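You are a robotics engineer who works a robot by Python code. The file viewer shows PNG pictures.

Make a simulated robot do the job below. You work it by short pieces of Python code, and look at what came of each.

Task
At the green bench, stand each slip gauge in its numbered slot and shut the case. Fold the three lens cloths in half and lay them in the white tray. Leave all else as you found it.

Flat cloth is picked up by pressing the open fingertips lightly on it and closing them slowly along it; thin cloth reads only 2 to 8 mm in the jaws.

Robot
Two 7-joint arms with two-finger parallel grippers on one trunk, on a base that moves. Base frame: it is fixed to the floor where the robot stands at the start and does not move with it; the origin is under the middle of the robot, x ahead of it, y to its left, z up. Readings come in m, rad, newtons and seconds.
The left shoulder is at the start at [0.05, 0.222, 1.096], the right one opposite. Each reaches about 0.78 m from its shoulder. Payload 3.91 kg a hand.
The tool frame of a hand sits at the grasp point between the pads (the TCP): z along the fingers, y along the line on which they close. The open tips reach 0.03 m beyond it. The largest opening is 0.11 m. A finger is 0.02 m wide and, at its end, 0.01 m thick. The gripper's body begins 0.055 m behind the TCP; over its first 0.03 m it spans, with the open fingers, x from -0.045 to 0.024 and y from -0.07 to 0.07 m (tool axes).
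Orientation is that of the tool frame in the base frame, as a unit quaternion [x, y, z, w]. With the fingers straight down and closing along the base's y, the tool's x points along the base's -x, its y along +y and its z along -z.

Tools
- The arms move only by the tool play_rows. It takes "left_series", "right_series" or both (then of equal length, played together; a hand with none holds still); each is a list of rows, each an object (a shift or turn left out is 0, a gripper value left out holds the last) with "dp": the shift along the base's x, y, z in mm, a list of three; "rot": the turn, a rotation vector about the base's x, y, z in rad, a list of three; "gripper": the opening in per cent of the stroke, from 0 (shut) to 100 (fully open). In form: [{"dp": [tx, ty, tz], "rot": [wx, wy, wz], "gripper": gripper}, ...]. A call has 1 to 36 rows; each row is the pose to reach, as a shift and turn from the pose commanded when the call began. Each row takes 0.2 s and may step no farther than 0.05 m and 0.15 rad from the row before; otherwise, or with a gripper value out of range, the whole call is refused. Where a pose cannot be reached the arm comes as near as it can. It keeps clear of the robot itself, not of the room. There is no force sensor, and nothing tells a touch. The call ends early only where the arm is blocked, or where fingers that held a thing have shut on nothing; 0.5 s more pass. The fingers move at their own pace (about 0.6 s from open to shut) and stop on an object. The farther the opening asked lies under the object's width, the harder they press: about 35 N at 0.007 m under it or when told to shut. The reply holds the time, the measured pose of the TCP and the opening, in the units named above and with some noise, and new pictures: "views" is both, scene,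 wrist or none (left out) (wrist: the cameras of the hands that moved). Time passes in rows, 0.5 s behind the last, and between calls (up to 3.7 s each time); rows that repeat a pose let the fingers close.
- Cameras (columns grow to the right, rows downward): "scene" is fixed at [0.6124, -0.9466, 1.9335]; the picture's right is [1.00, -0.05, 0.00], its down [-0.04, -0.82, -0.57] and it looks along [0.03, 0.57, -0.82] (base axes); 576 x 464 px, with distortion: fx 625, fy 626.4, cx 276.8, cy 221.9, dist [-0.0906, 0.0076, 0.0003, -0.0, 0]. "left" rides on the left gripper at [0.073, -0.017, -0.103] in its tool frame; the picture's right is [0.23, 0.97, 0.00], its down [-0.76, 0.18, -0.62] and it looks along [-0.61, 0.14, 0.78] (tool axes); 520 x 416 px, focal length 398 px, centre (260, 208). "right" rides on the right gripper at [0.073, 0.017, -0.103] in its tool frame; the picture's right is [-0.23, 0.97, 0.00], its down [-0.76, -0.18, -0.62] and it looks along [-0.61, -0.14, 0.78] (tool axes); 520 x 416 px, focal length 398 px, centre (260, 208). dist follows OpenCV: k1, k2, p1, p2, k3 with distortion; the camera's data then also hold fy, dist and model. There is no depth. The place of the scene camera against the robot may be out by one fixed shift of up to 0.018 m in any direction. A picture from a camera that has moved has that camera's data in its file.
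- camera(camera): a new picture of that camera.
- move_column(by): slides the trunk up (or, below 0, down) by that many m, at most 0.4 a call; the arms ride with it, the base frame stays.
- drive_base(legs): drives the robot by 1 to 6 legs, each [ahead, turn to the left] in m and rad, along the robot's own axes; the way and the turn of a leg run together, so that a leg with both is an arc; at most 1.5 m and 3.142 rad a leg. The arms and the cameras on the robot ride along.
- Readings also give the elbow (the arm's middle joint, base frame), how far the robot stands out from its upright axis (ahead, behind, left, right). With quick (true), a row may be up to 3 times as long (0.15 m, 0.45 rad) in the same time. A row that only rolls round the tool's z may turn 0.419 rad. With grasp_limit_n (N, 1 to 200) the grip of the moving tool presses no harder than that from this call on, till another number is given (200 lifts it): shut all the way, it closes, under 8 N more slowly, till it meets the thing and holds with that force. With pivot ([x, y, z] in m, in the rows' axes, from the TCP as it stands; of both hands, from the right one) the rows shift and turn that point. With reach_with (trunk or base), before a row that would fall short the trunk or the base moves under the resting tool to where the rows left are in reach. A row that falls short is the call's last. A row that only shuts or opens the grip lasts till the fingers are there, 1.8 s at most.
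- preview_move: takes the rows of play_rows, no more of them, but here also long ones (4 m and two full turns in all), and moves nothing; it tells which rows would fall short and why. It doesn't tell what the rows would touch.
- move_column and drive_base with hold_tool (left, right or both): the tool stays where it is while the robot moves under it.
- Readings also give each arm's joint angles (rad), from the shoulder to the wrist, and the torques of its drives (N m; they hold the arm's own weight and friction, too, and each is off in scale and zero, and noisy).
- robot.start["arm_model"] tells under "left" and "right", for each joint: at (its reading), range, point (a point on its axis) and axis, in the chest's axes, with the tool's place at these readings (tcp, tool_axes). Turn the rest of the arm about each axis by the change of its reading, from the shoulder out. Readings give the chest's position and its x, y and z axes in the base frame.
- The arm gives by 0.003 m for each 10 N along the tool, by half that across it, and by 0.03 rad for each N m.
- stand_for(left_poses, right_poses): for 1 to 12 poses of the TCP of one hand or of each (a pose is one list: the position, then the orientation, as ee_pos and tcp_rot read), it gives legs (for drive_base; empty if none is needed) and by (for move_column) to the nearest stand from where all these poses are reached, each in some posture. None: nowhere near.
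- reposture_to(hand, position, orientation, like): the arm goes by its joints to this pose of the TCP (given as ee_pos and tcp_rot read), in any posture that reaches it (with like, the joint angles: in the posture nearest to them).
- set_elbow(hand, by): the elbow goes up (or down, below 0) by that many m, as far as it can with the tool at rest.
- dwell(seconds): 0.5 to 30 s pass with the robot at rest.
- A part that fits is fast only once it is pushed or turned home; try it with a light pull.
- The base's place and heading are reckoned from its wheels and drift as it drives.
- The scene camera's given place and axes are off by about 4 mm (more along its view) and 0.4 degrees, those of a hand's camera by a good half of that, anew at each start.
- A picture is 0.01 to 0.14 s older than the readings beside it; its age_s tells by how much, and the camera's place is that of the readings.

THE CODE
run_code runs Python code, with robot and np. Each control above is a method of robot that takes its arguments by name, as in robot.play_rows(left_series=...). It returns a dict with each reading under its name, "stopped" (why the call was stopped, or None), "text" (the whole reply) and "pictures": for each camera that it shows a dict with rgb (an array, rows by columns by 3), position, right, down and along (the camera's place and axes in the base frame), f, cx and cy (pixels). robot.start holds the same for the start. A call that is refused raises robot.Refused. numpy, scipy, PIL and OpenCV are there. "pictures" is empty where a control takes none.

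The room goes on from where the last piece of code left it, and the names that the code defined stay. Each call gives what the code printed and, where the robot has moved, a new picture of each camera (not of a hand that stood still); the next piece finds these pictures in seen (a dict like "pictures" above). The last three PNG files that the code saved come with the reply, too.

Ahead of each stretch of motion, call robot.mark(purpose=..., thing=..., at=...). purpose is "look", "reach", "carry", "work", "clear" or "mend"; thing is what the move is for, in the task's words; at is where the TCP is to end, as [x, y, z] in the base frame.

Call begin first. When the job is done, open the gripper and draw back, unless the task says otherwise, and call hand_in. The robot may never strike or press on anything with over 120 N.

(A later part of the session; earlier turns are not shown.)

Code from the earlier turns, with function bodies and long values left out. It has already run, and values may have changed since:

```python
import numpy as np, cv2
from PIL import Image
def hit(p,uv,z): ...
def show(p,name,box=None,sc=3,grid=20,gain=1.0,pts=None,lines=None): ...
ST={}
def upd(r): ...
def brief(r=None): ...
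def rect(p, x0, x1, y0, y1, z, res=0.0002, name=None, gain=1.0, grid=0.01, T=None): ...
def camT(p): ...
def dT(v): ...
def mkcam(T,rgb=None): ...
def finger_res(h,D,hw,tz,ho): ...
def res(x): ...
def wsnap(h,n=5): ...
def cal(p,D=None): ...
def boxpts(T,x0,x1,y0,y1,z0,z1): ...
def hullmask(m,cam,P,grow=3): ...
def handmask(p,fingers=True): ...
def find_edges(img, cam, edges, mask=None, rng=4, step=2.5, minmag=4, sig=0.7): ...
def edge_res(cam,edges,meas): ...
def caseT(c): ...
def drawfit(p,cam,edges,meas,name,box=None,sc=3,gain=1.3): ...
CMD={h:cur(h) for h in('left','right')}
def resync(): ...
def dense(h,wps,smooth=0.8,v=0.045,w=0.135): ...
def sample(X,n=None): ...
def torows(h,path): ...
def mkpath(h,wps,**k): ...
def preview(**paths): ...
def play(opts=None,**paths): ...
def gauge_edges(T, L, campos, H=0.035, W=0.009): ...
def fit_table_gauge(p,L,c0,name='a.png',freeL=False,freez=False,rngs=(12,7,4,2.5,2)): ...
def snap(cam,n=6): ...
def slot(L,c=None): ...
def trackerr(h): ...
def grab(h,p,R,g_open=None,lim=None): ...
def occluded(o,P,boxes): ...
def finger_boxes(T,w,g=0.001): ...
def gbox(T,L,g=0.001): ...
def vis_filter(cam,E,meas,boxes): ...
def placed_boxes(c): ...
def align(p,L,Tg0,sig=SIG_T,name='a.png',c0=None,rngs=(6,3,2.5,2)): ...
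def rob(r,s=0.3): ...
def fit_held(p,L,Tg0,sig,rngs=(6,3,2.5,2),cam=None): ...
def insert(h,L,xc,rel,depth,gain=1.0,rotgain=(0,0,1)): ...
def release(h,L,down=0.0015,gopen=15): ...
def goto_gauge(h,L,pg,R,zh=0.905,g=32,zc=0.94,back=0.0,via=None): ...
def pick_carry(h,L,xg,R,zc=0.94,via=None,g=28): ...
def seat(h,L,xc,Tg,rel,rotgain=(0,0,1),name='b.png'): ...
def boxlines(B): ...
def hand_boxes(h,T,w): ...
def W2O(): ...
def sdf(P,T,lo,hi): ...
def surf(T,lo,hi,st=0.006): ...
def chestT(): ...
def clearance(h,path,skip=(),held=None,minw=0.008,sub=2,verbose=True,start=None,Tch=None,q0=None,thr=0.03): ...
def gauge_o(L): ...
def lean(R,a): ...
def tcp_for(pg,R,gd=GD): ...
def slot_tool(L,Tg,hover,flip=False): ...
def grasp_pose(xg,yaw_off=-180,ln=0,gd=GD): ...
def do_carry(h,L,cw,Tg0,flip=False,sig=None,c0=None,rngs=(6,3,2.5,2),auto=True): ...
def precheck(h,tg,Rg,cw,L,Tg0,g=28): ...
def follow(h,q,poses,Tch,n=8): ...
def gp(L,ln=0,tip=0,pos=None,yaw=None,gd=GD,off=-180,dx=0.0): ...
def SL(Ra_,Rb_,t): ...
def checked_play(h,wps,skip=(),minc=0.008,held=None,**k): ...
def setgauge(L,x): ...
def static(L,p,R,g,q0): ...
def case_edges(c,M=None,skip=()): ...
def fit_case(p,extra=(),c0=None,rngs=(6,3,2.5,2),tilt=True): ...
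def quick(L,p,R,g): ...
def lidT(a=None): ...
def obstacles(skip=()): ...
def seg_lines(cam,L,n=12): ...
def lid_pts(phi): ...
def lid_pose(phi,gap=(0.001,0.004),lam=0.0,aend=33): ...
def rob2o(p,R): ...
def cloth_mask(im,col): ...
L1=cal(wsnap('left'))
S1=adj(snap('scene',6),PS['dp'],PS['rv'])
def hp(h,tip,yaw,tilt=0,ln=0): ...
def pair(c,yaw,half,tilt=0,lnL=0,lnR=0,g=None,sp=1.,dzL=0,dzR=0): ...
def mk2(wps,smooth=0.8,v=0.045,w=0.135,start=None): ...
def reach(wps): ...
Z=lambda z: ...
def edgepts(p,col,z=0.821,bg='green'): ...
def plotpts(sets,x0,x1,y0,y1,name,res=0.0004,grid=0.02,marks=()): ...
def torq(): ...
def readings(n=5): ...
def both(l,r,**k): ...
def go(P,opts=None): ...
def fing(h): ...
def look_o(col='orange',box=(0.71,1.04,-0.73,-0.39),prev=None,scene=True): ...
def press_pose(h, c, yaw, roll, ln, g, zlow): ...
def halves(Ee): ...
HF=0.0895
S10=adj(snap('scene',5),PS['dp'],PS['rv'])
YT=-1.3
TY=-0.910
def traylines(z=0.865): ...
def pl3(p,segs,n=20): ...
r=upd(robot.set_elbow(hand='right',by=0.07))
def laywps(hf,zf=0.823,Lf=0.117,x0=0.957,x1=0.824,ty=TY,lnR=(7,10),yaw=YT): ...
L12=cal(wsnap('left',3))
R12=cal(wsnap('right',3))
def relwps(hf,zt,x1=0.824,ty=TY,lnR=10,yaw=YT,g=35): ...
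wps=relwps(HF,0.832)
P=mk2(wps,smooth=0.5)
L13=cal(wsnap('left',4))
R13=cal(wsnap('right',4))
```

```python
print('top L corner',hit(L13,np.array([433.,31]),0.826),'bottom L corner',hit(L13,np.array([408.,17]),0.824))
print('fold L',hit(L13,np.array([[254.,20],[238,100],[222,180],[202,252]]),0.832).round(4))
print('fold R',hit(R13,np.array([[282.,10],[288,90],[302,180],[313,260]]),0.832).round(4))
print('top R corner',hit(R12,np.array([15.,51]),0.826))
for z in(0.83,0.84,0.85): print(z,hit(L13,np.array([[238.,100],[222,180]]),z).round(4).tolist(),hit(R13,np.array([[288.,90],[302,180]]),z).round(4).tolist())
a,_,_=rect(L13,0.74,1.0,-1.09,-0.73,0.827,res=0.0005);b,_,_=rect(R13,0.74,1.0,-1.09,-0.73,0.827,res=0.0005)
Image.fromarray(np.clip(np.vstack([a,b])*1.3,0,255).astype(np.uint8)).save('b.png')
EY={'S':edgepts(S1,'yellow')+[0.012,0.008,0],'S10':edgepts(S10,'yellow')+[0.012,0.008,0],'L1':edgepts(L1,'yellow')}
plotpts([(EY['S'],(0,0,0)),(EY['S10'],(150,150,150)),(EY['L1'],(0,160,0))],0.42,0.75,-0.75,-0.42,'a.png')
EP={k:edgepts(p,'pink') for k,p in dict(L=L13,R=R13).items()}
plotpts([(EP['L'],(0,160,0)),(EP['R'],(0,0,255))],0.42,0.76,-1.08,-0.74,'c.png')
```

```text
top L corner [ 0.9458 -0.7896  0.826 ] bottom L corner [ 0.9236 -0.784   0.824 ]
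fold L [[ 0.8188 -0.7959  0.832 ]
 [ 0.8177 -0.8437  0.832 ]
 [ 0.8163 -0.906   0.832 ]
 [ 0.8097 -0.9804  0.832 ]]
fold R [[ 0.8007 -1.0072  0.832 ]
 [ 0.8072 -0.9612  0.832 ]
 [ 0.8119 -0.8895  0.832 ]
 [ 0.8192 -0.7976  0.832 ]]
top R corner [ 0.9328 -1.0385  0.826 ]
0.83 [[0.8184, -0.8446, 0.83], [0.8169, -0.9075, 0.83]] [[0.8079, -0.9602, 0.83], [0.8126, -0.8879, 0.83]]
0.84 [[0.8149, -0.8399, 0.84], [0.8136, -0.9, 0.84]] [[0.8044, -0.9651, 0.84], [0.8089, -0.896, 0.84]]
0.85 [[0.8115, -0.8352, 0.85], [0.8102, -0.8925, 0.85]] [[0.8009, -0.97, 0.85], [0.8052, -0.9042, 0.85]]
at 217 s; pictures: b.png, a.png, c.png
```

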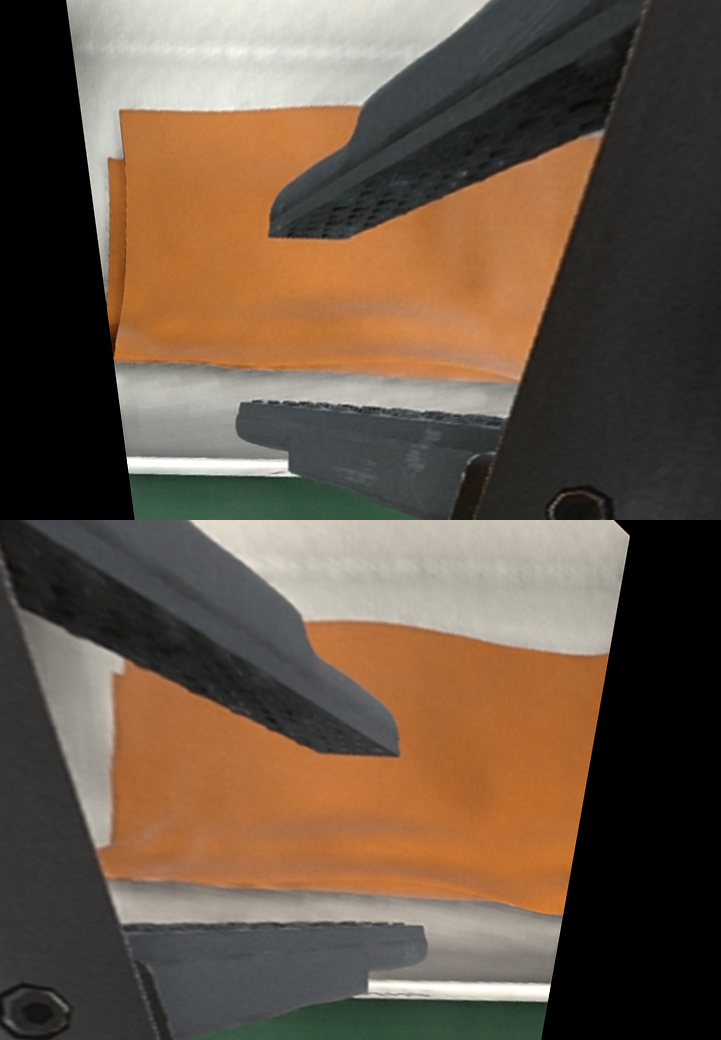

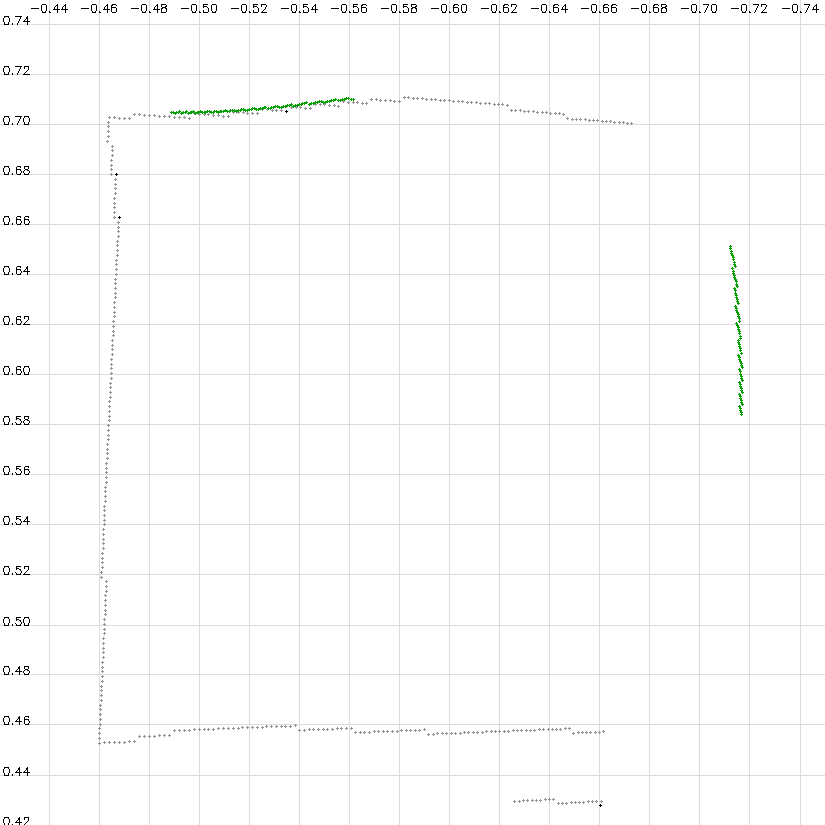

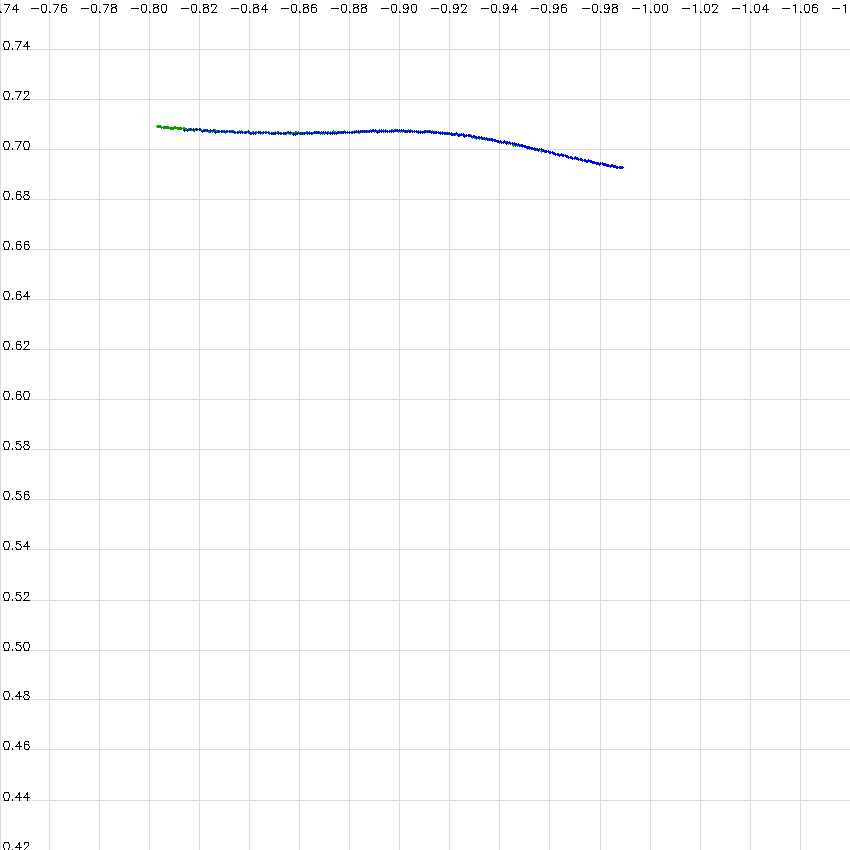

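```python
HF=0.097;Yc=np.array([0.569,-0.590,0]);YY=-0.6
app=[pair([0.70,-0.77,0.935],-1,0.093,10,0,0,40,sp=0.9),pair([0.59,-0.62,0.895],YY,HF,2,0,0,40,sp=0.9),pair(Yc+Z(0.872),YY,HF,0,0,0,40,sp=0.6)]
lift=[pair(Yc+Z(0.82),YY,HF,0),pair([0.585,-0.59,0.89],YY,HF,3),pair([0.64,-0.60,0.965],YY,HF,12),pair([0.74,-0.66,1.01],YY,HF,22),pair([0.87,-0.82,1.015],YT,HF,29,4)]
reach(app+lift)
P=mk2(app);print(len(P['left']),preview(**P))
print(robot.preview_move(**{h+'_series':torows(h,[(w[h][0],w[h][1],40) for w in app+lift]) for h in('left','right')})['text'])
```

```text
left [ 0.696 -0.677  0.965] d 0.367 err 0.0000 mg 0.19 [ 1.48  0.41 -1.29  1.93  1.39 -1.81 -0.1 ] [ 0.63 -0.4   1.08]
left [ 0.59  -0.523  0.925] d 0.235 err 0.0000 mg 0.06 [ 1.29  1.06 -1.2   2.46  1.55 -1.75 -0.18] [ 0.52 -0.25  1.06]
left [ 0.57  -0.493  0.902] d 0.219 err 0.0016 mg 0.00 [ 1.21  1.22 -1.22  2.51  1.51 -1.67 -0.29] [ 0.47 -0.22  1.06]
left [ 0.57  -0.493  0.85 ] d 0.226 err 0.0013 mg 0.00 [ 1.07  1.22 -1.32  2.49  1.29 -1.57 -0.31] [ 0.47 -0.22  1.05]
left [ 0.584 -0.493  0.92 ] d 0.224 err 0.0000 mg 0.01 [ 1.25  1.21 -1.18  2.5   1.53 -1.7  -0.29] [ 0.48 -0.22  1.07]
left [ 0.635 -0.503  0.994] d 0.259 err 0.0000 mg 0.03 [ 1.44  1.09 -1.07  2.37  1.6  -1.82 -0.31] [ 0.51 -0.24  1.09]
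left [ 0.73  -0.563  1.038] d 0.337 err 0.0000 mg 0.16 [ 1.55  0.76 -1.13  2.06  1.38 -1.84 -0.35] [ 0.58 -0.31  1.1 ]
left [ 0.858 -0.721  1.041] d 0.479 err 0.0000 mg 0.18 [ 1.61  0.21 -1.26  1.37  1.11 -1.6  -0.49] [ 0.65 -0.46  1.12]
right [ 0.693 -0.863  0.965] d 0.333 err 0.0000 mg 0.26 [ 1.5   0.74 -1.3   2.07  1.46 -1.75 -0.28] [ 0.57 -1.13  1.09]
right [ 0.588 -0.717  0.925] d 0.327 err 0.0000 mg 0.24 [ 1.44  0.24 -1.4   2.1   1.49 -1.76  0.25] [ 0.63 -1.    1.06]
right [ 0.568 -0.687  0.902] d 0.338 err 0.0000 mg 0.25 [ 1.39  0.14 -1.46  2.05  1.45 -1.73  0.31] [ 0.63 -0.97  1.05]
right [ 0.568 -0.687  0.85 ] d 0.343 err 0.0000 mg 0.29 [ 1.31  0.15 -1.57  2.03  1.32 -1.65  0.28] [ 0.63 -0.97  1.02]
right [ 0.582 -0.687  0.92 ] d 0.342 err 0.0000 mg 0.25 [ 1.44  0.13 -1.43  2.04  1.46 -1.75  0.29] [ 0.63 -0.97  1.06]
right [ 0.633 -0.697  0.994] d 0.359 err 0.0000 mg 0.17 [ 1.6   0.16 -1.32  1.96  1.49 -1.84  0.18] [ 0.64 -0.97  1.11]
right [ 0.728 -0.757  1.038] d 0.383 err 0.0000 mg 0.17 [ 1.67  0.36 -1.3   1.86  1.36 -1.8  -0.15] [ 0.62 -1.03  1.13]
right [ 0.853 -0.917  1.041] d 0.436 err 0.0000 mg 0.23 [ 1.63  0.69 -1.29  1.61  1.23 -1.56 -0.7 ] [ 0.58 -1.12  1.12]
12 every row is in reach
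every row is in reach
at 217 s; pictures: scene
```

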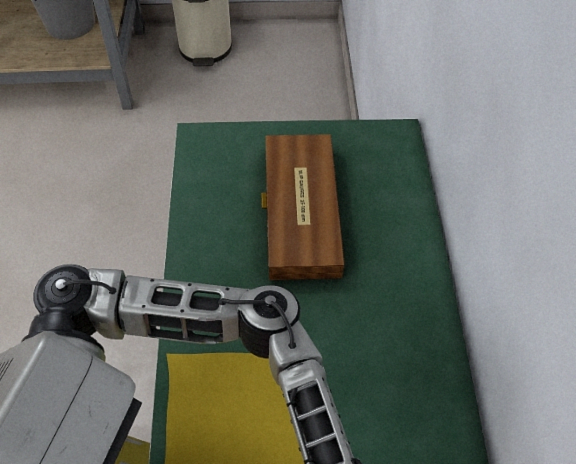

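```python
print('corner before release',hit(L12,np.array([494.,63]),0.826),hit(L12,np.array([467.,48.5]),0.824))
robot.mark(purpose='reach',thing='yellow lens cloth',at=app[-1]['left'][0].round(4).tolist())
r=upd(robot.move_column(by=0.06));resync();brief()
L14=cal(wsnap('left',3));R14=cal(wsnap('right',3))
def reach(wps):
    cz=ST['chest position'][2]
    for h in('left','right'):
        res=follow(h,np.array(ST[h+'_joint angles']),[w[h][:2] for w in wps],chestT())
        sh=np.array([0.351,-0.493,cz] if h=='left' else [0.340,-0.937,cz])
        for w,(q,we,mg,el) in zip(wps,res):
            p,R=w[h][:2]
            print(h,p.round(3),'d %.3f'%np.linalg.norm(p-0.19*R[:,2]-sh),'err %.4f mg %.2f'%(we,mg),q.round(2),el.round(2))
app=[pair([0.66,-0.71,0.925],-1,0.095,7,0,0,40,sp=0.9),pair([0.585,-0.61,0.88],YY,HF,1,0,0,40,sp=0.9),pair(Yc+Z(0.865),YY,HF,0,0,0,40,sp=0.6)]
reach(app+lift+laywps(HF,0.828,lnR=(0,0)))
show(L14,'a.png',sc=2,grid=20,gain=1.2);show(R14,'b.png',sc=2,grid=20,gain=1.3)
```

```text
corner before release [ 0.9445 -0.7896  0.826 ] [ 0.924  -0.7848  0.824 ]
t 218.6 stopped None base [0.2934, -0.7147, -0.026] chest [0.2956, -0.7135, 1.1559]
  left [ 0.7832 -0.8103  1.0234] eul [-91.75 -17.23  -0.76] w 0.0385 q [1.569, -0.047, -1.4, 1.286, 1.229, -1.653, -0.279] elb [0.647, -0.534, 1.159]
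  right [ 0.7786 -0.9911  1.0232] eul [ 89.4  -17.1    2.53] w 0.0388 q [1.464, 1.005, -1.272, 1.82, 1.388, -1.541, -0.791] elb [0.508, -1.183, 1.143]
left [ 0.658 -0.615  0.955] d 0.309 err 0.0000 mg 0.29 [ 1.35  0.67 -1.38  2.17  1.33 -1.7  -0.1 ] [ 0.6  -0.33  1.11]
left [ 0.585 -0.513  0.91 ] d 0.239 err 0.0000 mg 0.07 [ 1.2   1.12 -1.43  2.44  1.3  -1.57 -0.24] [ 0.5  -0.24  1.11]
left [ 0.57  -0.493  0.895] d 0.230 err 0.0000 mg 0.04 [ 1.15  1.22 -1.46  2.47  1.26 -1.51 -0.3 ] [ 0.47 -0.22  1.11]
left [ 0.57  -0.493  0.85 ] d 0.248 err 0.0000 mg 0.05 [ 1.05  1.19 -1.54  2.41  1.11 -1.42 -0.3 ] [ 0.47 -0.23  1.09]
left [ 0.584 -0.493  0.92 ] d 0.228 err 0.0000 mg 0.03 [ 1.21  1.22 -1.41  2.48  1.31 -1.54 -0.3 ] [ 0.47 -0.22  1.12]
left [ 0.635 -0.503  0.994] d 0.246 err 0.0000 mg 0.03 [ 1.4   1.14 -1.27  2.42  1.43 -1.66 -0.31] [ 0.5  -0.23  1.14]
left [ 0.73  -0.563  1.038] d 0.321 err 0.0000 mg 0.13 [ 1.5   0.82 -1.28  2.12  1.28 -1.69 -0.31] [ 0.57 -0.29  1.15]
left [ 0.858 -0.721  1.041] d 0.469 err 0.0000 mg 0.33 [ 1.54  0.24 -1.36  1.43  1.08 -1.5  -0.43] [ 0.65 -0.45  1.15]
left [ 0.943 -0.808  0.982] d 0.568 err 0.0000 mg 0.21 [ 1.47 -0.19 -1.39  0.65  1.01 -1.12 -0.71] [ 0.64 -0.58  1.13]
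left [ 0.931 -0.809  0.971] d 0.560 err 0.0000 mg 0.22 [ 1.45 -0.16 -1.42  0.75  0.98 -1.15 -0.63] [ 0.64 -0.57  1.12]
left [ 0.872 -0.811  0.941] d 0.525 err 0.0000 mg 0.26 [ 1.4  -0.07 -1.48  1.06  0.92 -1.29 -0.4 ] [ 0.64 -0.54  1.11]
left [ 0.82  -0.813  0.877] d 0.513 err 0.0000 mg 0.32 [ 1.3  -0.08 -1.56  1.15  0.89 -1.36 -0.27] [ 0.63 -0.54  1.08]
left [ 0.814 -0.813  0.864] d 0.511 err 0.0000 mg 0.32 [ 1.28 -0.07 -1.58  1.16  0.87 -1.35 -0.24] [ 0.63 -0.54  1.07]
right [ 0.655 -0.805  0.955] d 0.320 err 0.0000 mg 0.32 [ 1.38  0.57 -1.42  2.12  1.34 -1.69 -0.07] [ 0.59 -1.09  1.11]
right [ 0.583 -0.707  0.91 ] d 0.337 err 0.0000 mg 0.31 [ 1.27  0.22 -1.52  2.05  1.29 -1.69  0.22] [ 0.62 -0.99  1.07]
right [ 0.568 -0.687  0.895] d 0.346 err 0.0000 mg 0.32 [ 1.24  0.15 -1.55  2.02  1.26 -1.68  0.26] [ 0.62 -0.97  1.06]
right [ 0.568 -0.687  0.85 ] d 0.358 err 0.0000 mg 0.34 [ 1.17  0.16 -1.64  1.97  1.16 -1.6   0.23] [ 0.61 -0.97  1.04]
right [ 0.582 -0.687  0.92 ] d 0.345 err 0.0000 mg 0.29 [ 1.3   0.15 -1.51  2.02  1.28 -1.72  0.26] [ 0.63 -0.97  1.08]
right [ 0.633 -0.697  0.994] d 0.350 err 0.0000 mg 0.21 [ 1.46  0.18 -1.39  2.    1.33 -1.8   0.18] [ 0.63 -0.98  1.13]
right [ 0.728 -0.757  1.038] d 0.369 err 0.0000 mg 0.21 [ 1.55  0.38 -1.36  1.92  1.24 -1.74 -0.12] [ 0.62 -1.04  1.16]
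right [ 0.853 -0.917  1.041] d 0.425 err 0.0000 mg 0.29 [ 1.52  0.72 -1.34  1.66  1.15 -1.46 -0.66] [ 0.57 -1.12  1.15]
right [ 0.938 -1.007  0.982] d 0.500 err 0.0000 mg 0.58 [ 1.42  0.71 -1.35  1.24  1.12 -1.15 -1.01] [ 0.57 -1.12  1.12]
right [ 0.926 -1.007  0.971] d 0.488 err 0.0000 mg 0.86 [ 1.39  0.74 -1.36  1.31  1.1  -1.14 -0.96] [ 0.56 -1.13  1.12]
right [ 0.868 -1.007  0.941] d 0.441 err 0.0000 mg 0.84 [ 1.32  0.89 -1.38  1.58  1.07 -1.16 -0.83] [ 0.53 -1.16  1.11]
right [ 0.815 -1.007  0.877] d 0.415 err 0.0000 mg 0.80 [ 1.21  0.97 -1.44  1.71  1.03 -1.12 -0.74] [ 0.51 -1.18  1.09]
right [ 0.809 -1.007  0.864] d 0.412 err 0.0000 mg 0.79 [ 1.18  0.98 -1.45  1.72  1.   -1.1  -0.72] [ 0.5  -1.18  1.09]
at 219 s; pictures: scene, right, left, a.png, b.png
```

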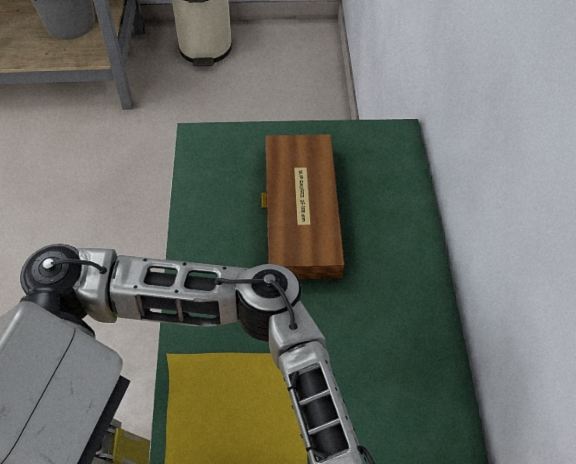

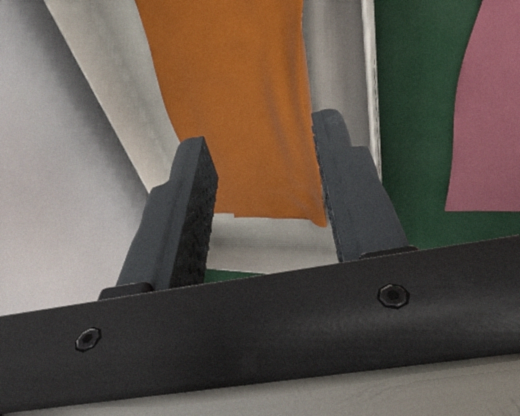

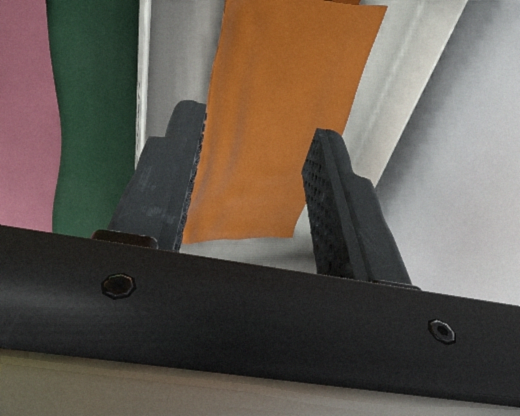

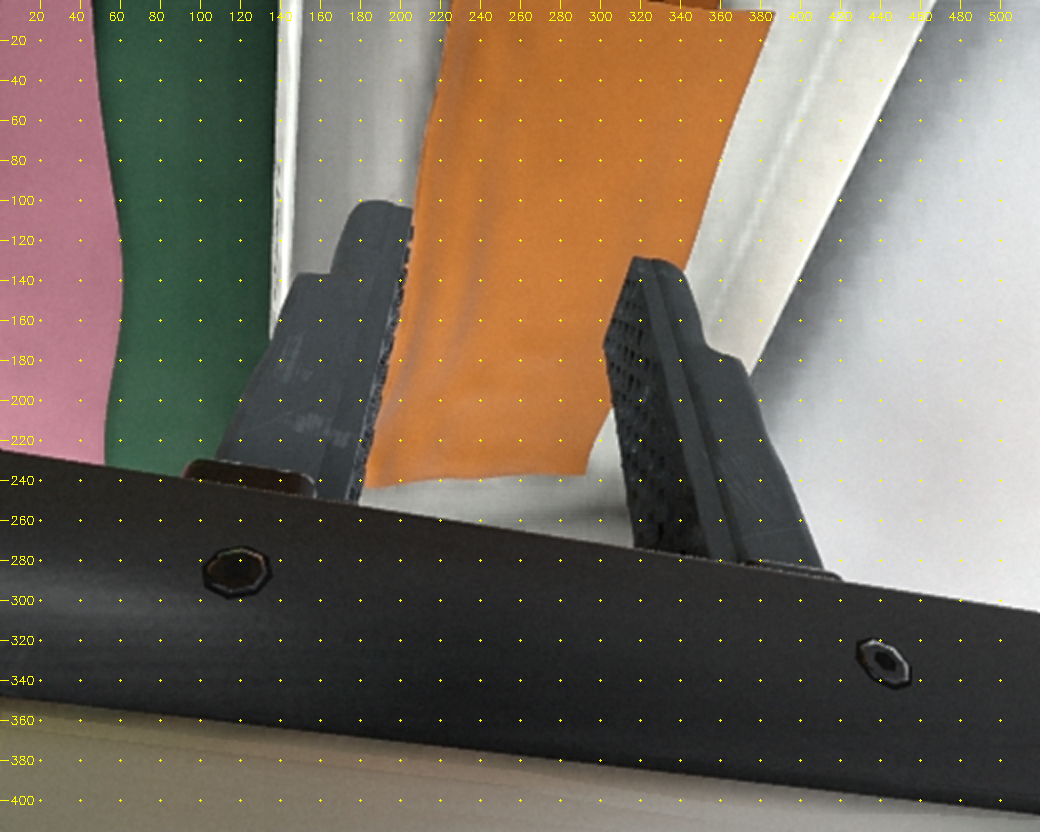

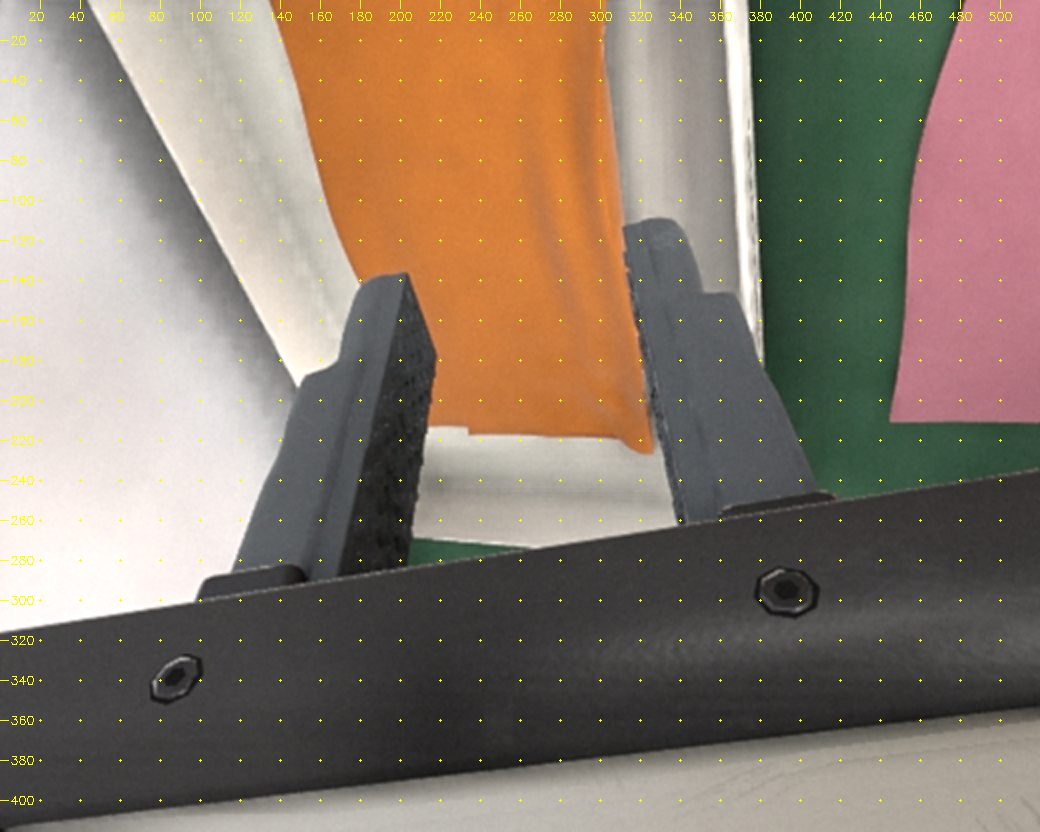

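```python
go(mk2(app))
L15,R15,S15,E15=look_o('yellow',(0.42,0.75,-0.75,-0.42),prev={'S':EY['S10'],'L':EY['L1']})
show(L15,'b.png',sc=2,grid=20,gain=1.2);show(R15,'c.png',sc=2,grid=20,gain=1.3)
```

```text
left rows 12 at [ 0.5694 -0.4928  0.8956] err mm [-0.6  0.2  0.6] rot mrad [3. 3. 2.] w 0.0444 q [1.133, 1.218, -1.435, 2.475, 1.264, -1.522, -0.297] elb [0.47, -0.223, 1.107]
right rows 12 at [ 0.568  -0.6869  0.895 ] err mm [0.  0.1 0. ] rot mrad [ 3. -3. -1.] w 0.0448 q [1.232, 0.152, -1.548, 2.021, 1.251, -1.684, 0.258] elb [0.619, -0.97, 1.058]
at 221 s; pictures: scene, right, left, a.png, b.png, c.png
```

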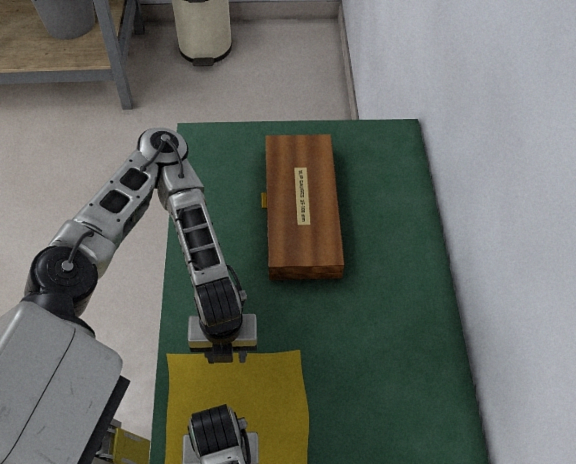

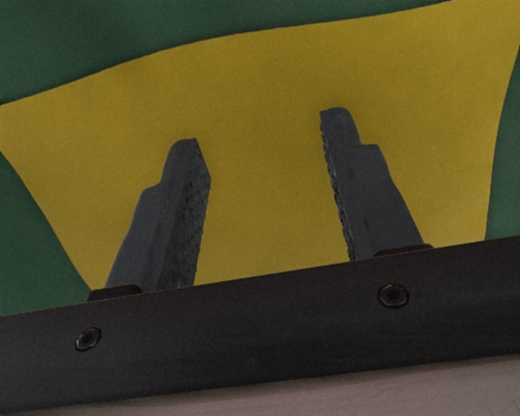

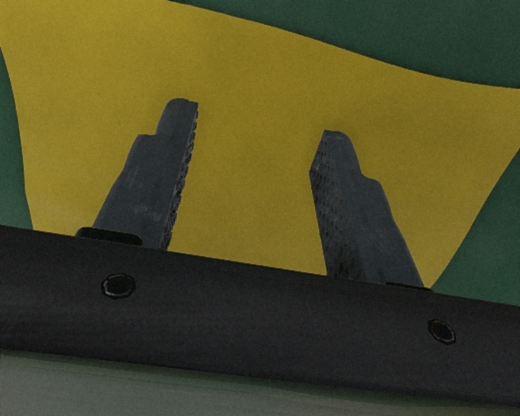

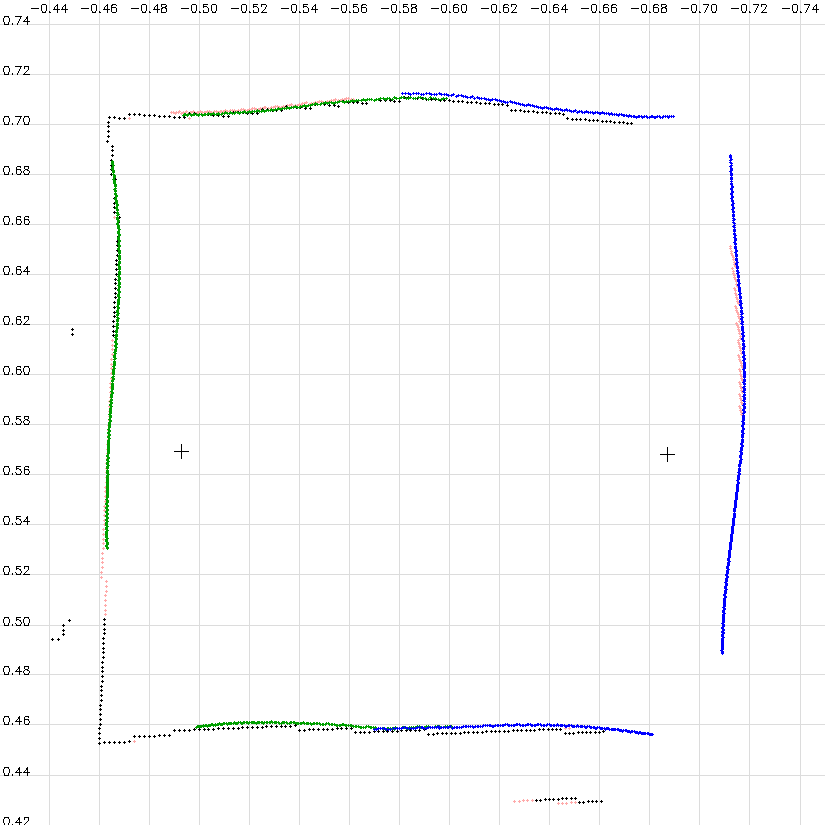

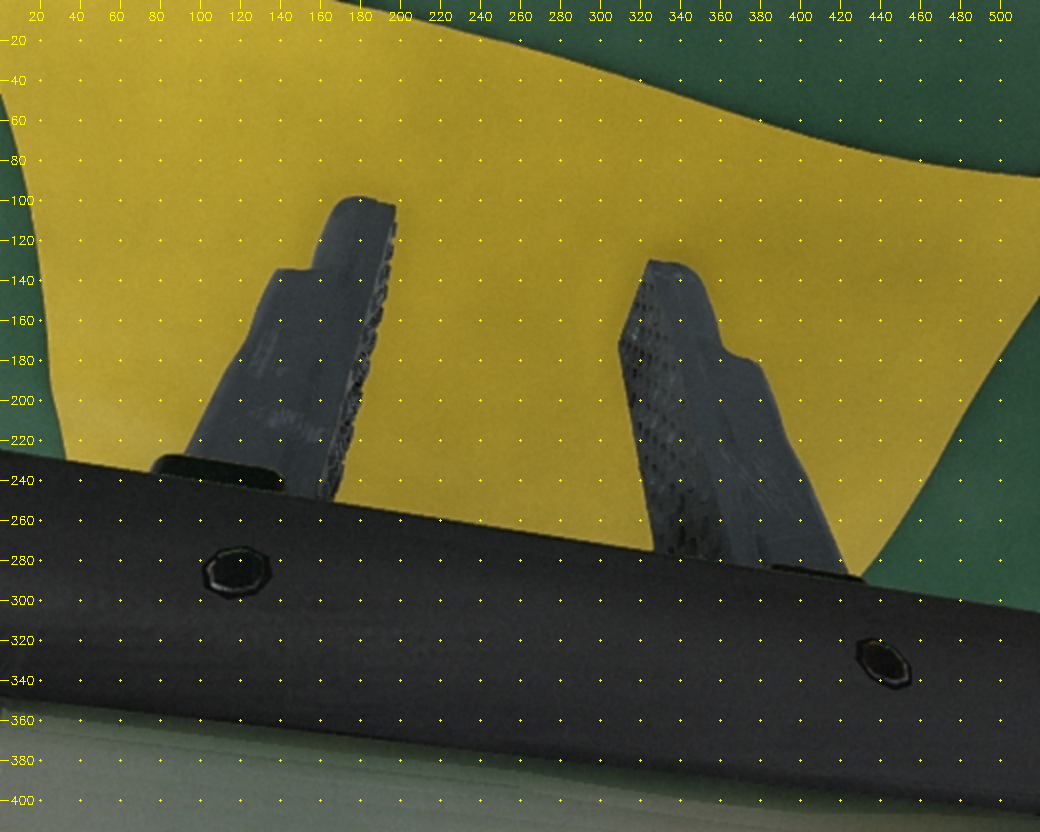

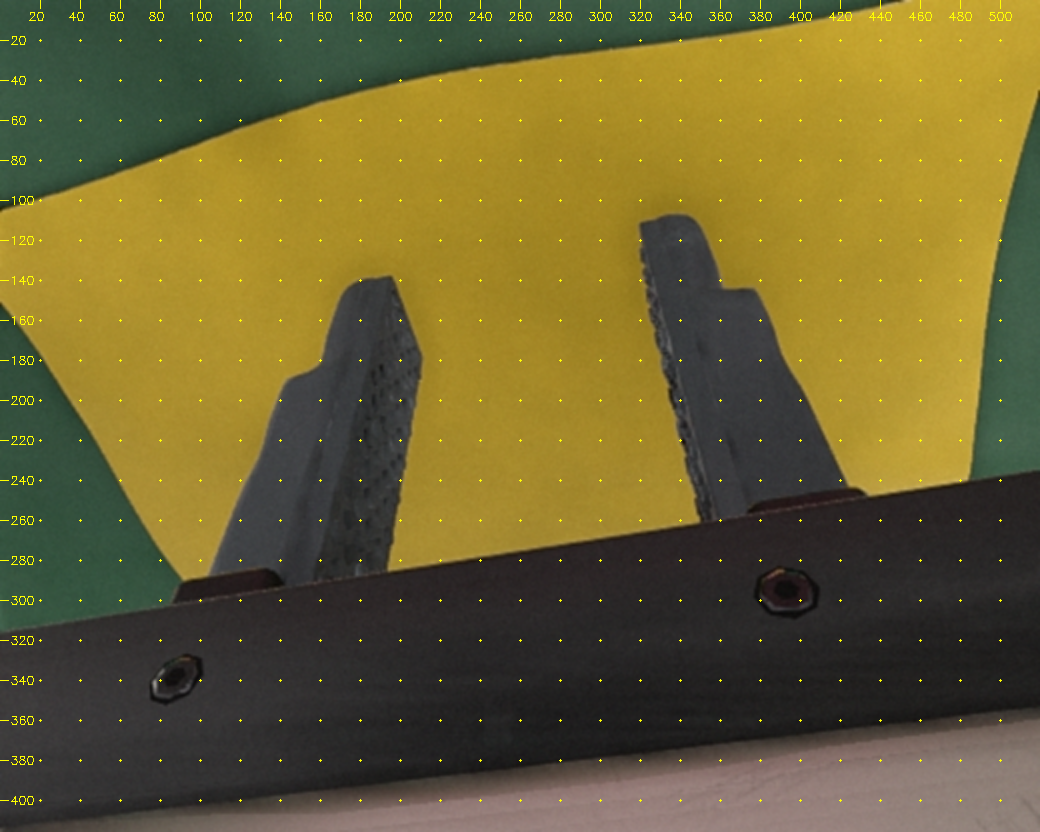

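```python
def pinch(c,yaw,hf,thing,g=40,lnL=0,lnR=0):
    k=dict(dzL=0.01*np.sin(np.radians(abs(lnL))),dzR=0.01*np.sin(np.radians(abs(lnR))))
    wa=pair(c+Z(0.829),yaw,hf,0,lnL,lnR,g,sp=0.5,**k);wb=pair(c+Z(0.8191),yaw,hf,0,lnL,lnR,g,sp=0.12,**k)
    robot.mark(purpose='reach',thing=thing,at=wb['left'][0].round(4).tolist())
    go(mk2([wa,wb]))
    e={h:trackerr(h)[2] for h in('left','right')};print(e,fing('left'),fing('right'))
    if not all(0.0012<v<0.0042 for v in e.values()): print('press not as expected');return False
    play(**{h:[(CMD[h][0],CMD[h][1],gg) for gg in np.linspace(g,0,9)[1:]] for h in('left','right')})
    return True
ok=pinch(Yc,YY,HF,'yellow lens cloth')
L16,R16,S16,E16=look_o('yellow',(0.42,0.75,-0.75,-0.42),prev=E15)
halves(E16)
show(L16,'b.png',sc=2,grid=0,gain=1.2);show(R16,'c.png',sc=2,grid=0,gain=1.3)
```

```text
left rows 5 at [ 0.57   -0.4927  0.8514] err mm [-0.   0.3  2.3] rot mrad [ 6. -3.  2.] w 0.0423 q [1.026, 1.189, -1.504, 2.41, 1.105, -1.436, -0.305] elb [0.47, -0.227, 1.09]
right rows 5 at [ 0.5675 -0.6867  0.8517] err mm [-0.5  0.3  2.6] rot mrad [4. 1. 2.] w 0.0444 q [1.164, 0.162, -1.63, 1.969, 1.155, -1.609, 0.22] elb [0.611, -0.973, 1.037]
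{'left': np.float64(0.0022999999999999687), 'right': np.float64(0.0025999999999999357)} [[ 0.5469 -0.5023  0.8213]
 [ 0.5931 -0.5027  0.8214]] [[ 0.5432 -0.6964  0.8217]
 [ 0.5916 -0.6968  0.8216]]
left rows 8 at [ 0.57   -0.4932  0.8514] err mm [-0.  -0.2  2.3] rot mrad [-0. -3. -1.] w 0.0021 q [1.023, 1.192, -1.503, 2.412, 1.103, -1.431, -0.309] elb [0.469, -0.227, 1.09]
right rows 8 at [ 0.5682 -0.6865  0.8517] err mm [0.2 0.5 2.6] rot mrad [ 1. -1.  2.] w 0.0021 q [1.164, 0.161, -1.63, 1.967, 1.152, -1.611, 0.22] elb [0.611, -0.972, 1.038]
L left near None far None
L right near None far None
R left near None far None
R right near None far None
S left near 0.0991 far 0.1198
S right near None far None
at 226 s; pictures: scene, right, left, a.png, b.png, c.png
```

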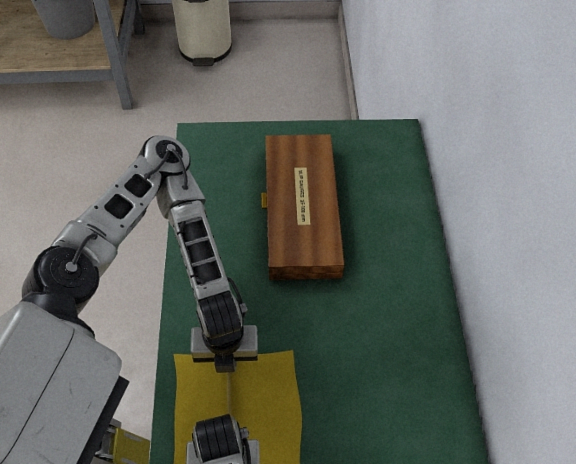

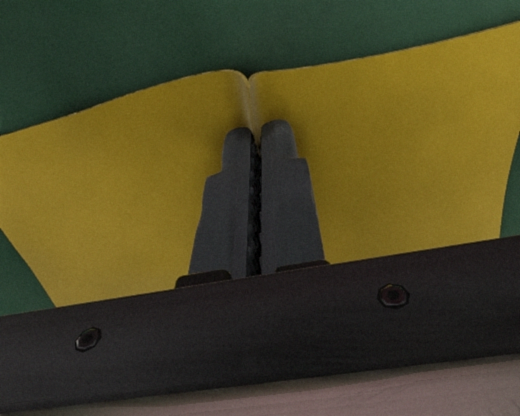

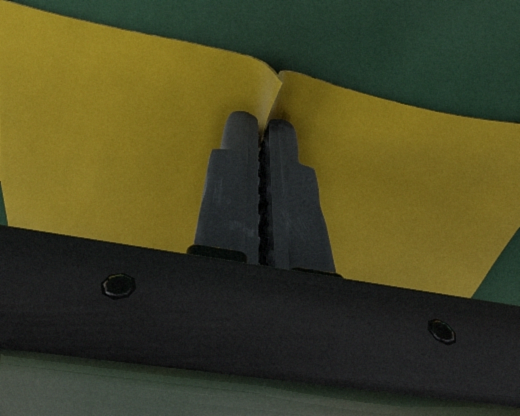

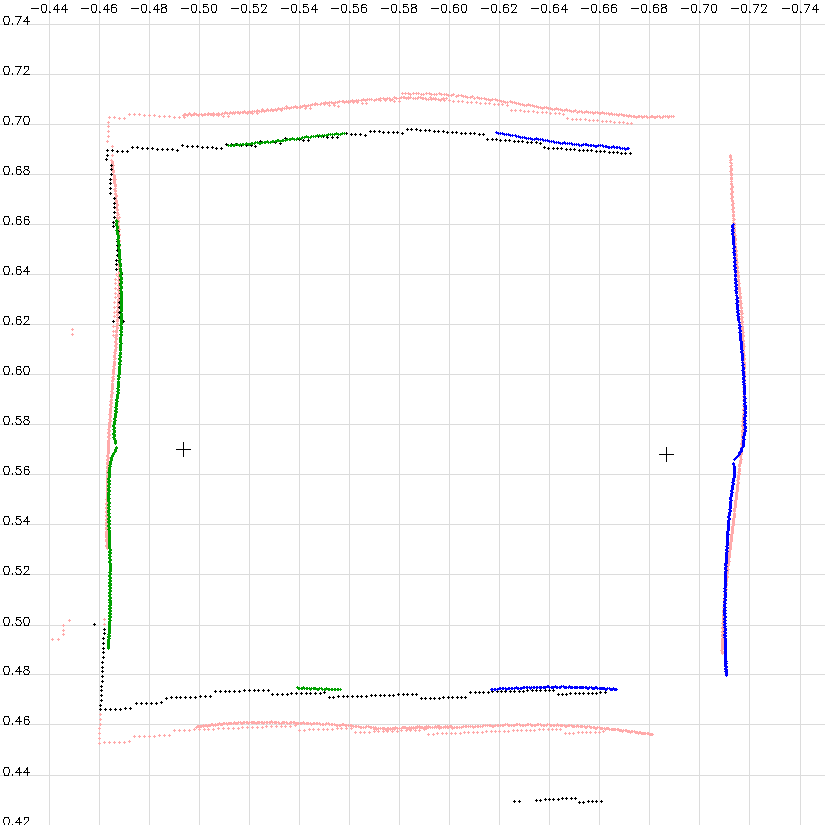

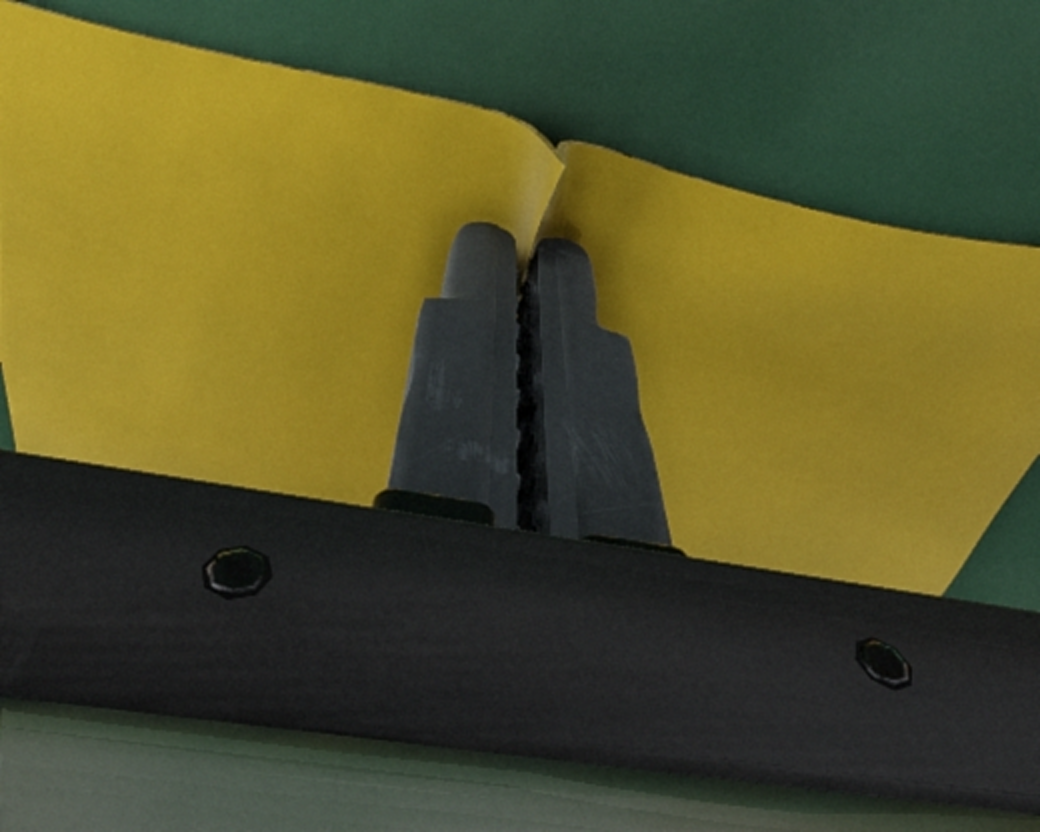

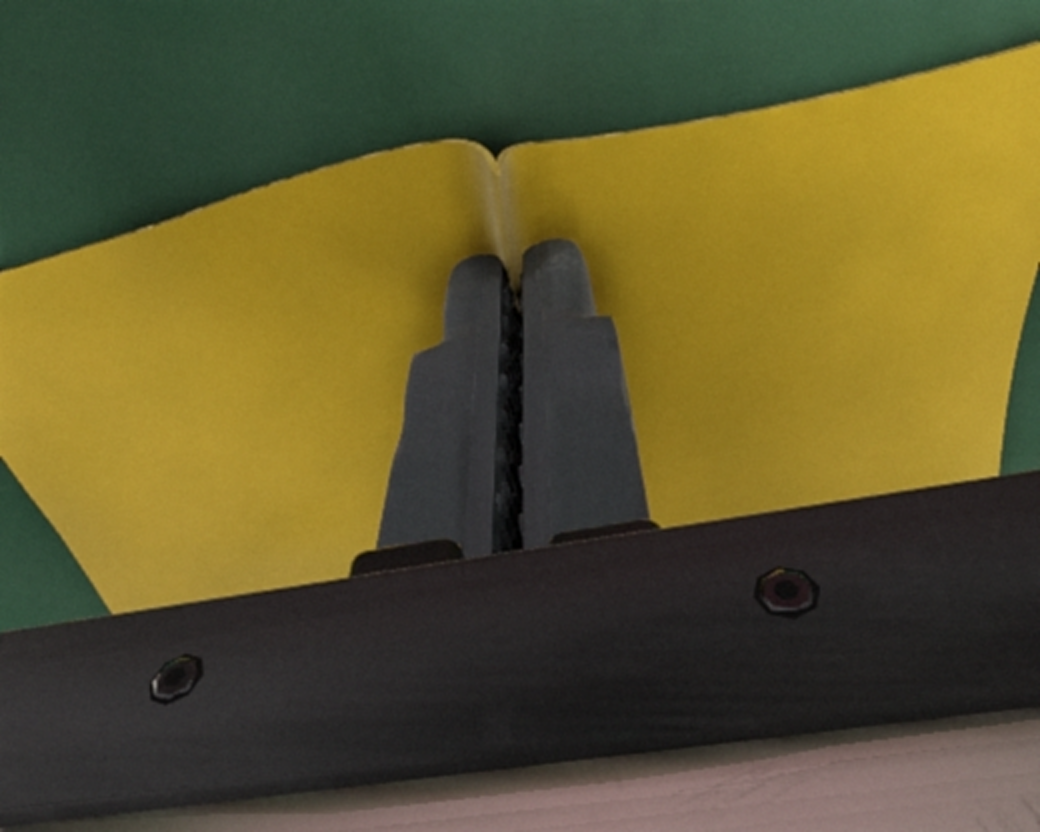

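```python
lf=[pair([0.572,-0.59,0.85],YY,HF,0,0,0,0,sp=0.35),pair([0.59,-0.59,0.905],YY,HF,3,0,0,0,sp=0.5),pair([0.64,-0.60,0.97],YY,HF,12,0,0,0,sp=0.6)]
cr=[pair([0.735,-0.665,1.012],YY,HF,21,0,0,0,sp=0.7),pair([0.87,-0.82,1.015],YT,HF,29,3,0,0,sp=0.7),pair([0.947,TY,1.008],YT,HF,33,6,0,0,sp=0.55),pair([0.953,TY,0.988],YT,HF,33,6,0,0,sp=0.35)]
Pa=mk2(lf+cr,smooth=1.2);n=len(Pa['left']);print(n,preview(**Pa))
robot.mark(purpose='work',thing='yellow lens cloth',at=lf[-1]['left'][0].round(4).tolist())
go(mk2(lf,smooth=1.0))
L17=cal(wsnap('left',2));R17=cal(wsnap('right',2))
print(cloth_mask(L17['rgb'],'yellow').sum(),cloth_mask(R17['rgb'],'yellow').sum())
assert ST['left_width']>0.0012 and ST['right_width']>0.0012
robot.mark(purpose='carry',thing='yellow lens cloth',at=cr[-1]['left'][0].round(4).tolist())
go(mk2(cr,smooth=1.2))
L18=cal(wsnap('left',3));R18=cal(wsnap('right',3))
Image.fromarray(np.hstack([show(L17,None,sc=1,grid=0,gain=1.3),show(R17,None,sc=1,grid=0,gain=1.3)])).save('c.png')
show(L18,'a.png',sc=2,grid=0,gain=1.2,lines=pl3(L18,traylines()));show(R18,'b.png',sc=2,grid=0,gain=1.3,lines=pl3(R18,traylines()))
```

```text
26 every row is in reach
left rows 10 at [ 0.6352 -0.5029  0.9999] err mm [0.4 0.  0.6] rot mrad [-4.  5. -3.] w 0.0021 q [1.393, 1.138, -1.241, 2.409, 1.45, -1.676, -0.316] elb [0.5, -0.235, 1.136]
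right rows 10 at [ 0.633  -0.6969  1.0001] err mm [0.3 0.  0.8] rot mrad [-1.  4.  3.] w 0.0021 q [1.529, 0.183, -1.429, 1.995, 1.384, -1.751, 0.187] elb [0.635, -0.98, 1.146]
  (picture changed while standing: [3259] )
  (picture changed while standing: [2267] )
886 1571
left rows 19 at [ 0.9388 -0.8096  1.0131] err mm [-0.2 -0.1  0.1] rot mrad [ 3.  6. -1.] w 0.0021 q [1.532, -0.211, -1.374, 0.639, 1.018, -1.208, -0.709] elb [0.636, -0.582, 1.15]
right rows 19 at [ 0.9348 -1.0069  1.0132] err mm [ 0.3 -0.3  0. ] rot mrad [-0. -1.  3.] w 0.0021 q [1.485, 0.721, -1.368, 1.26, 1.169, -1.192, -1.012] elb [0.571, -1.125, 1.141]
  (picture changed while standing: [71650, 0] )
at 235 s; pictures: scene, right, left, c.png, a.png, b.png
```

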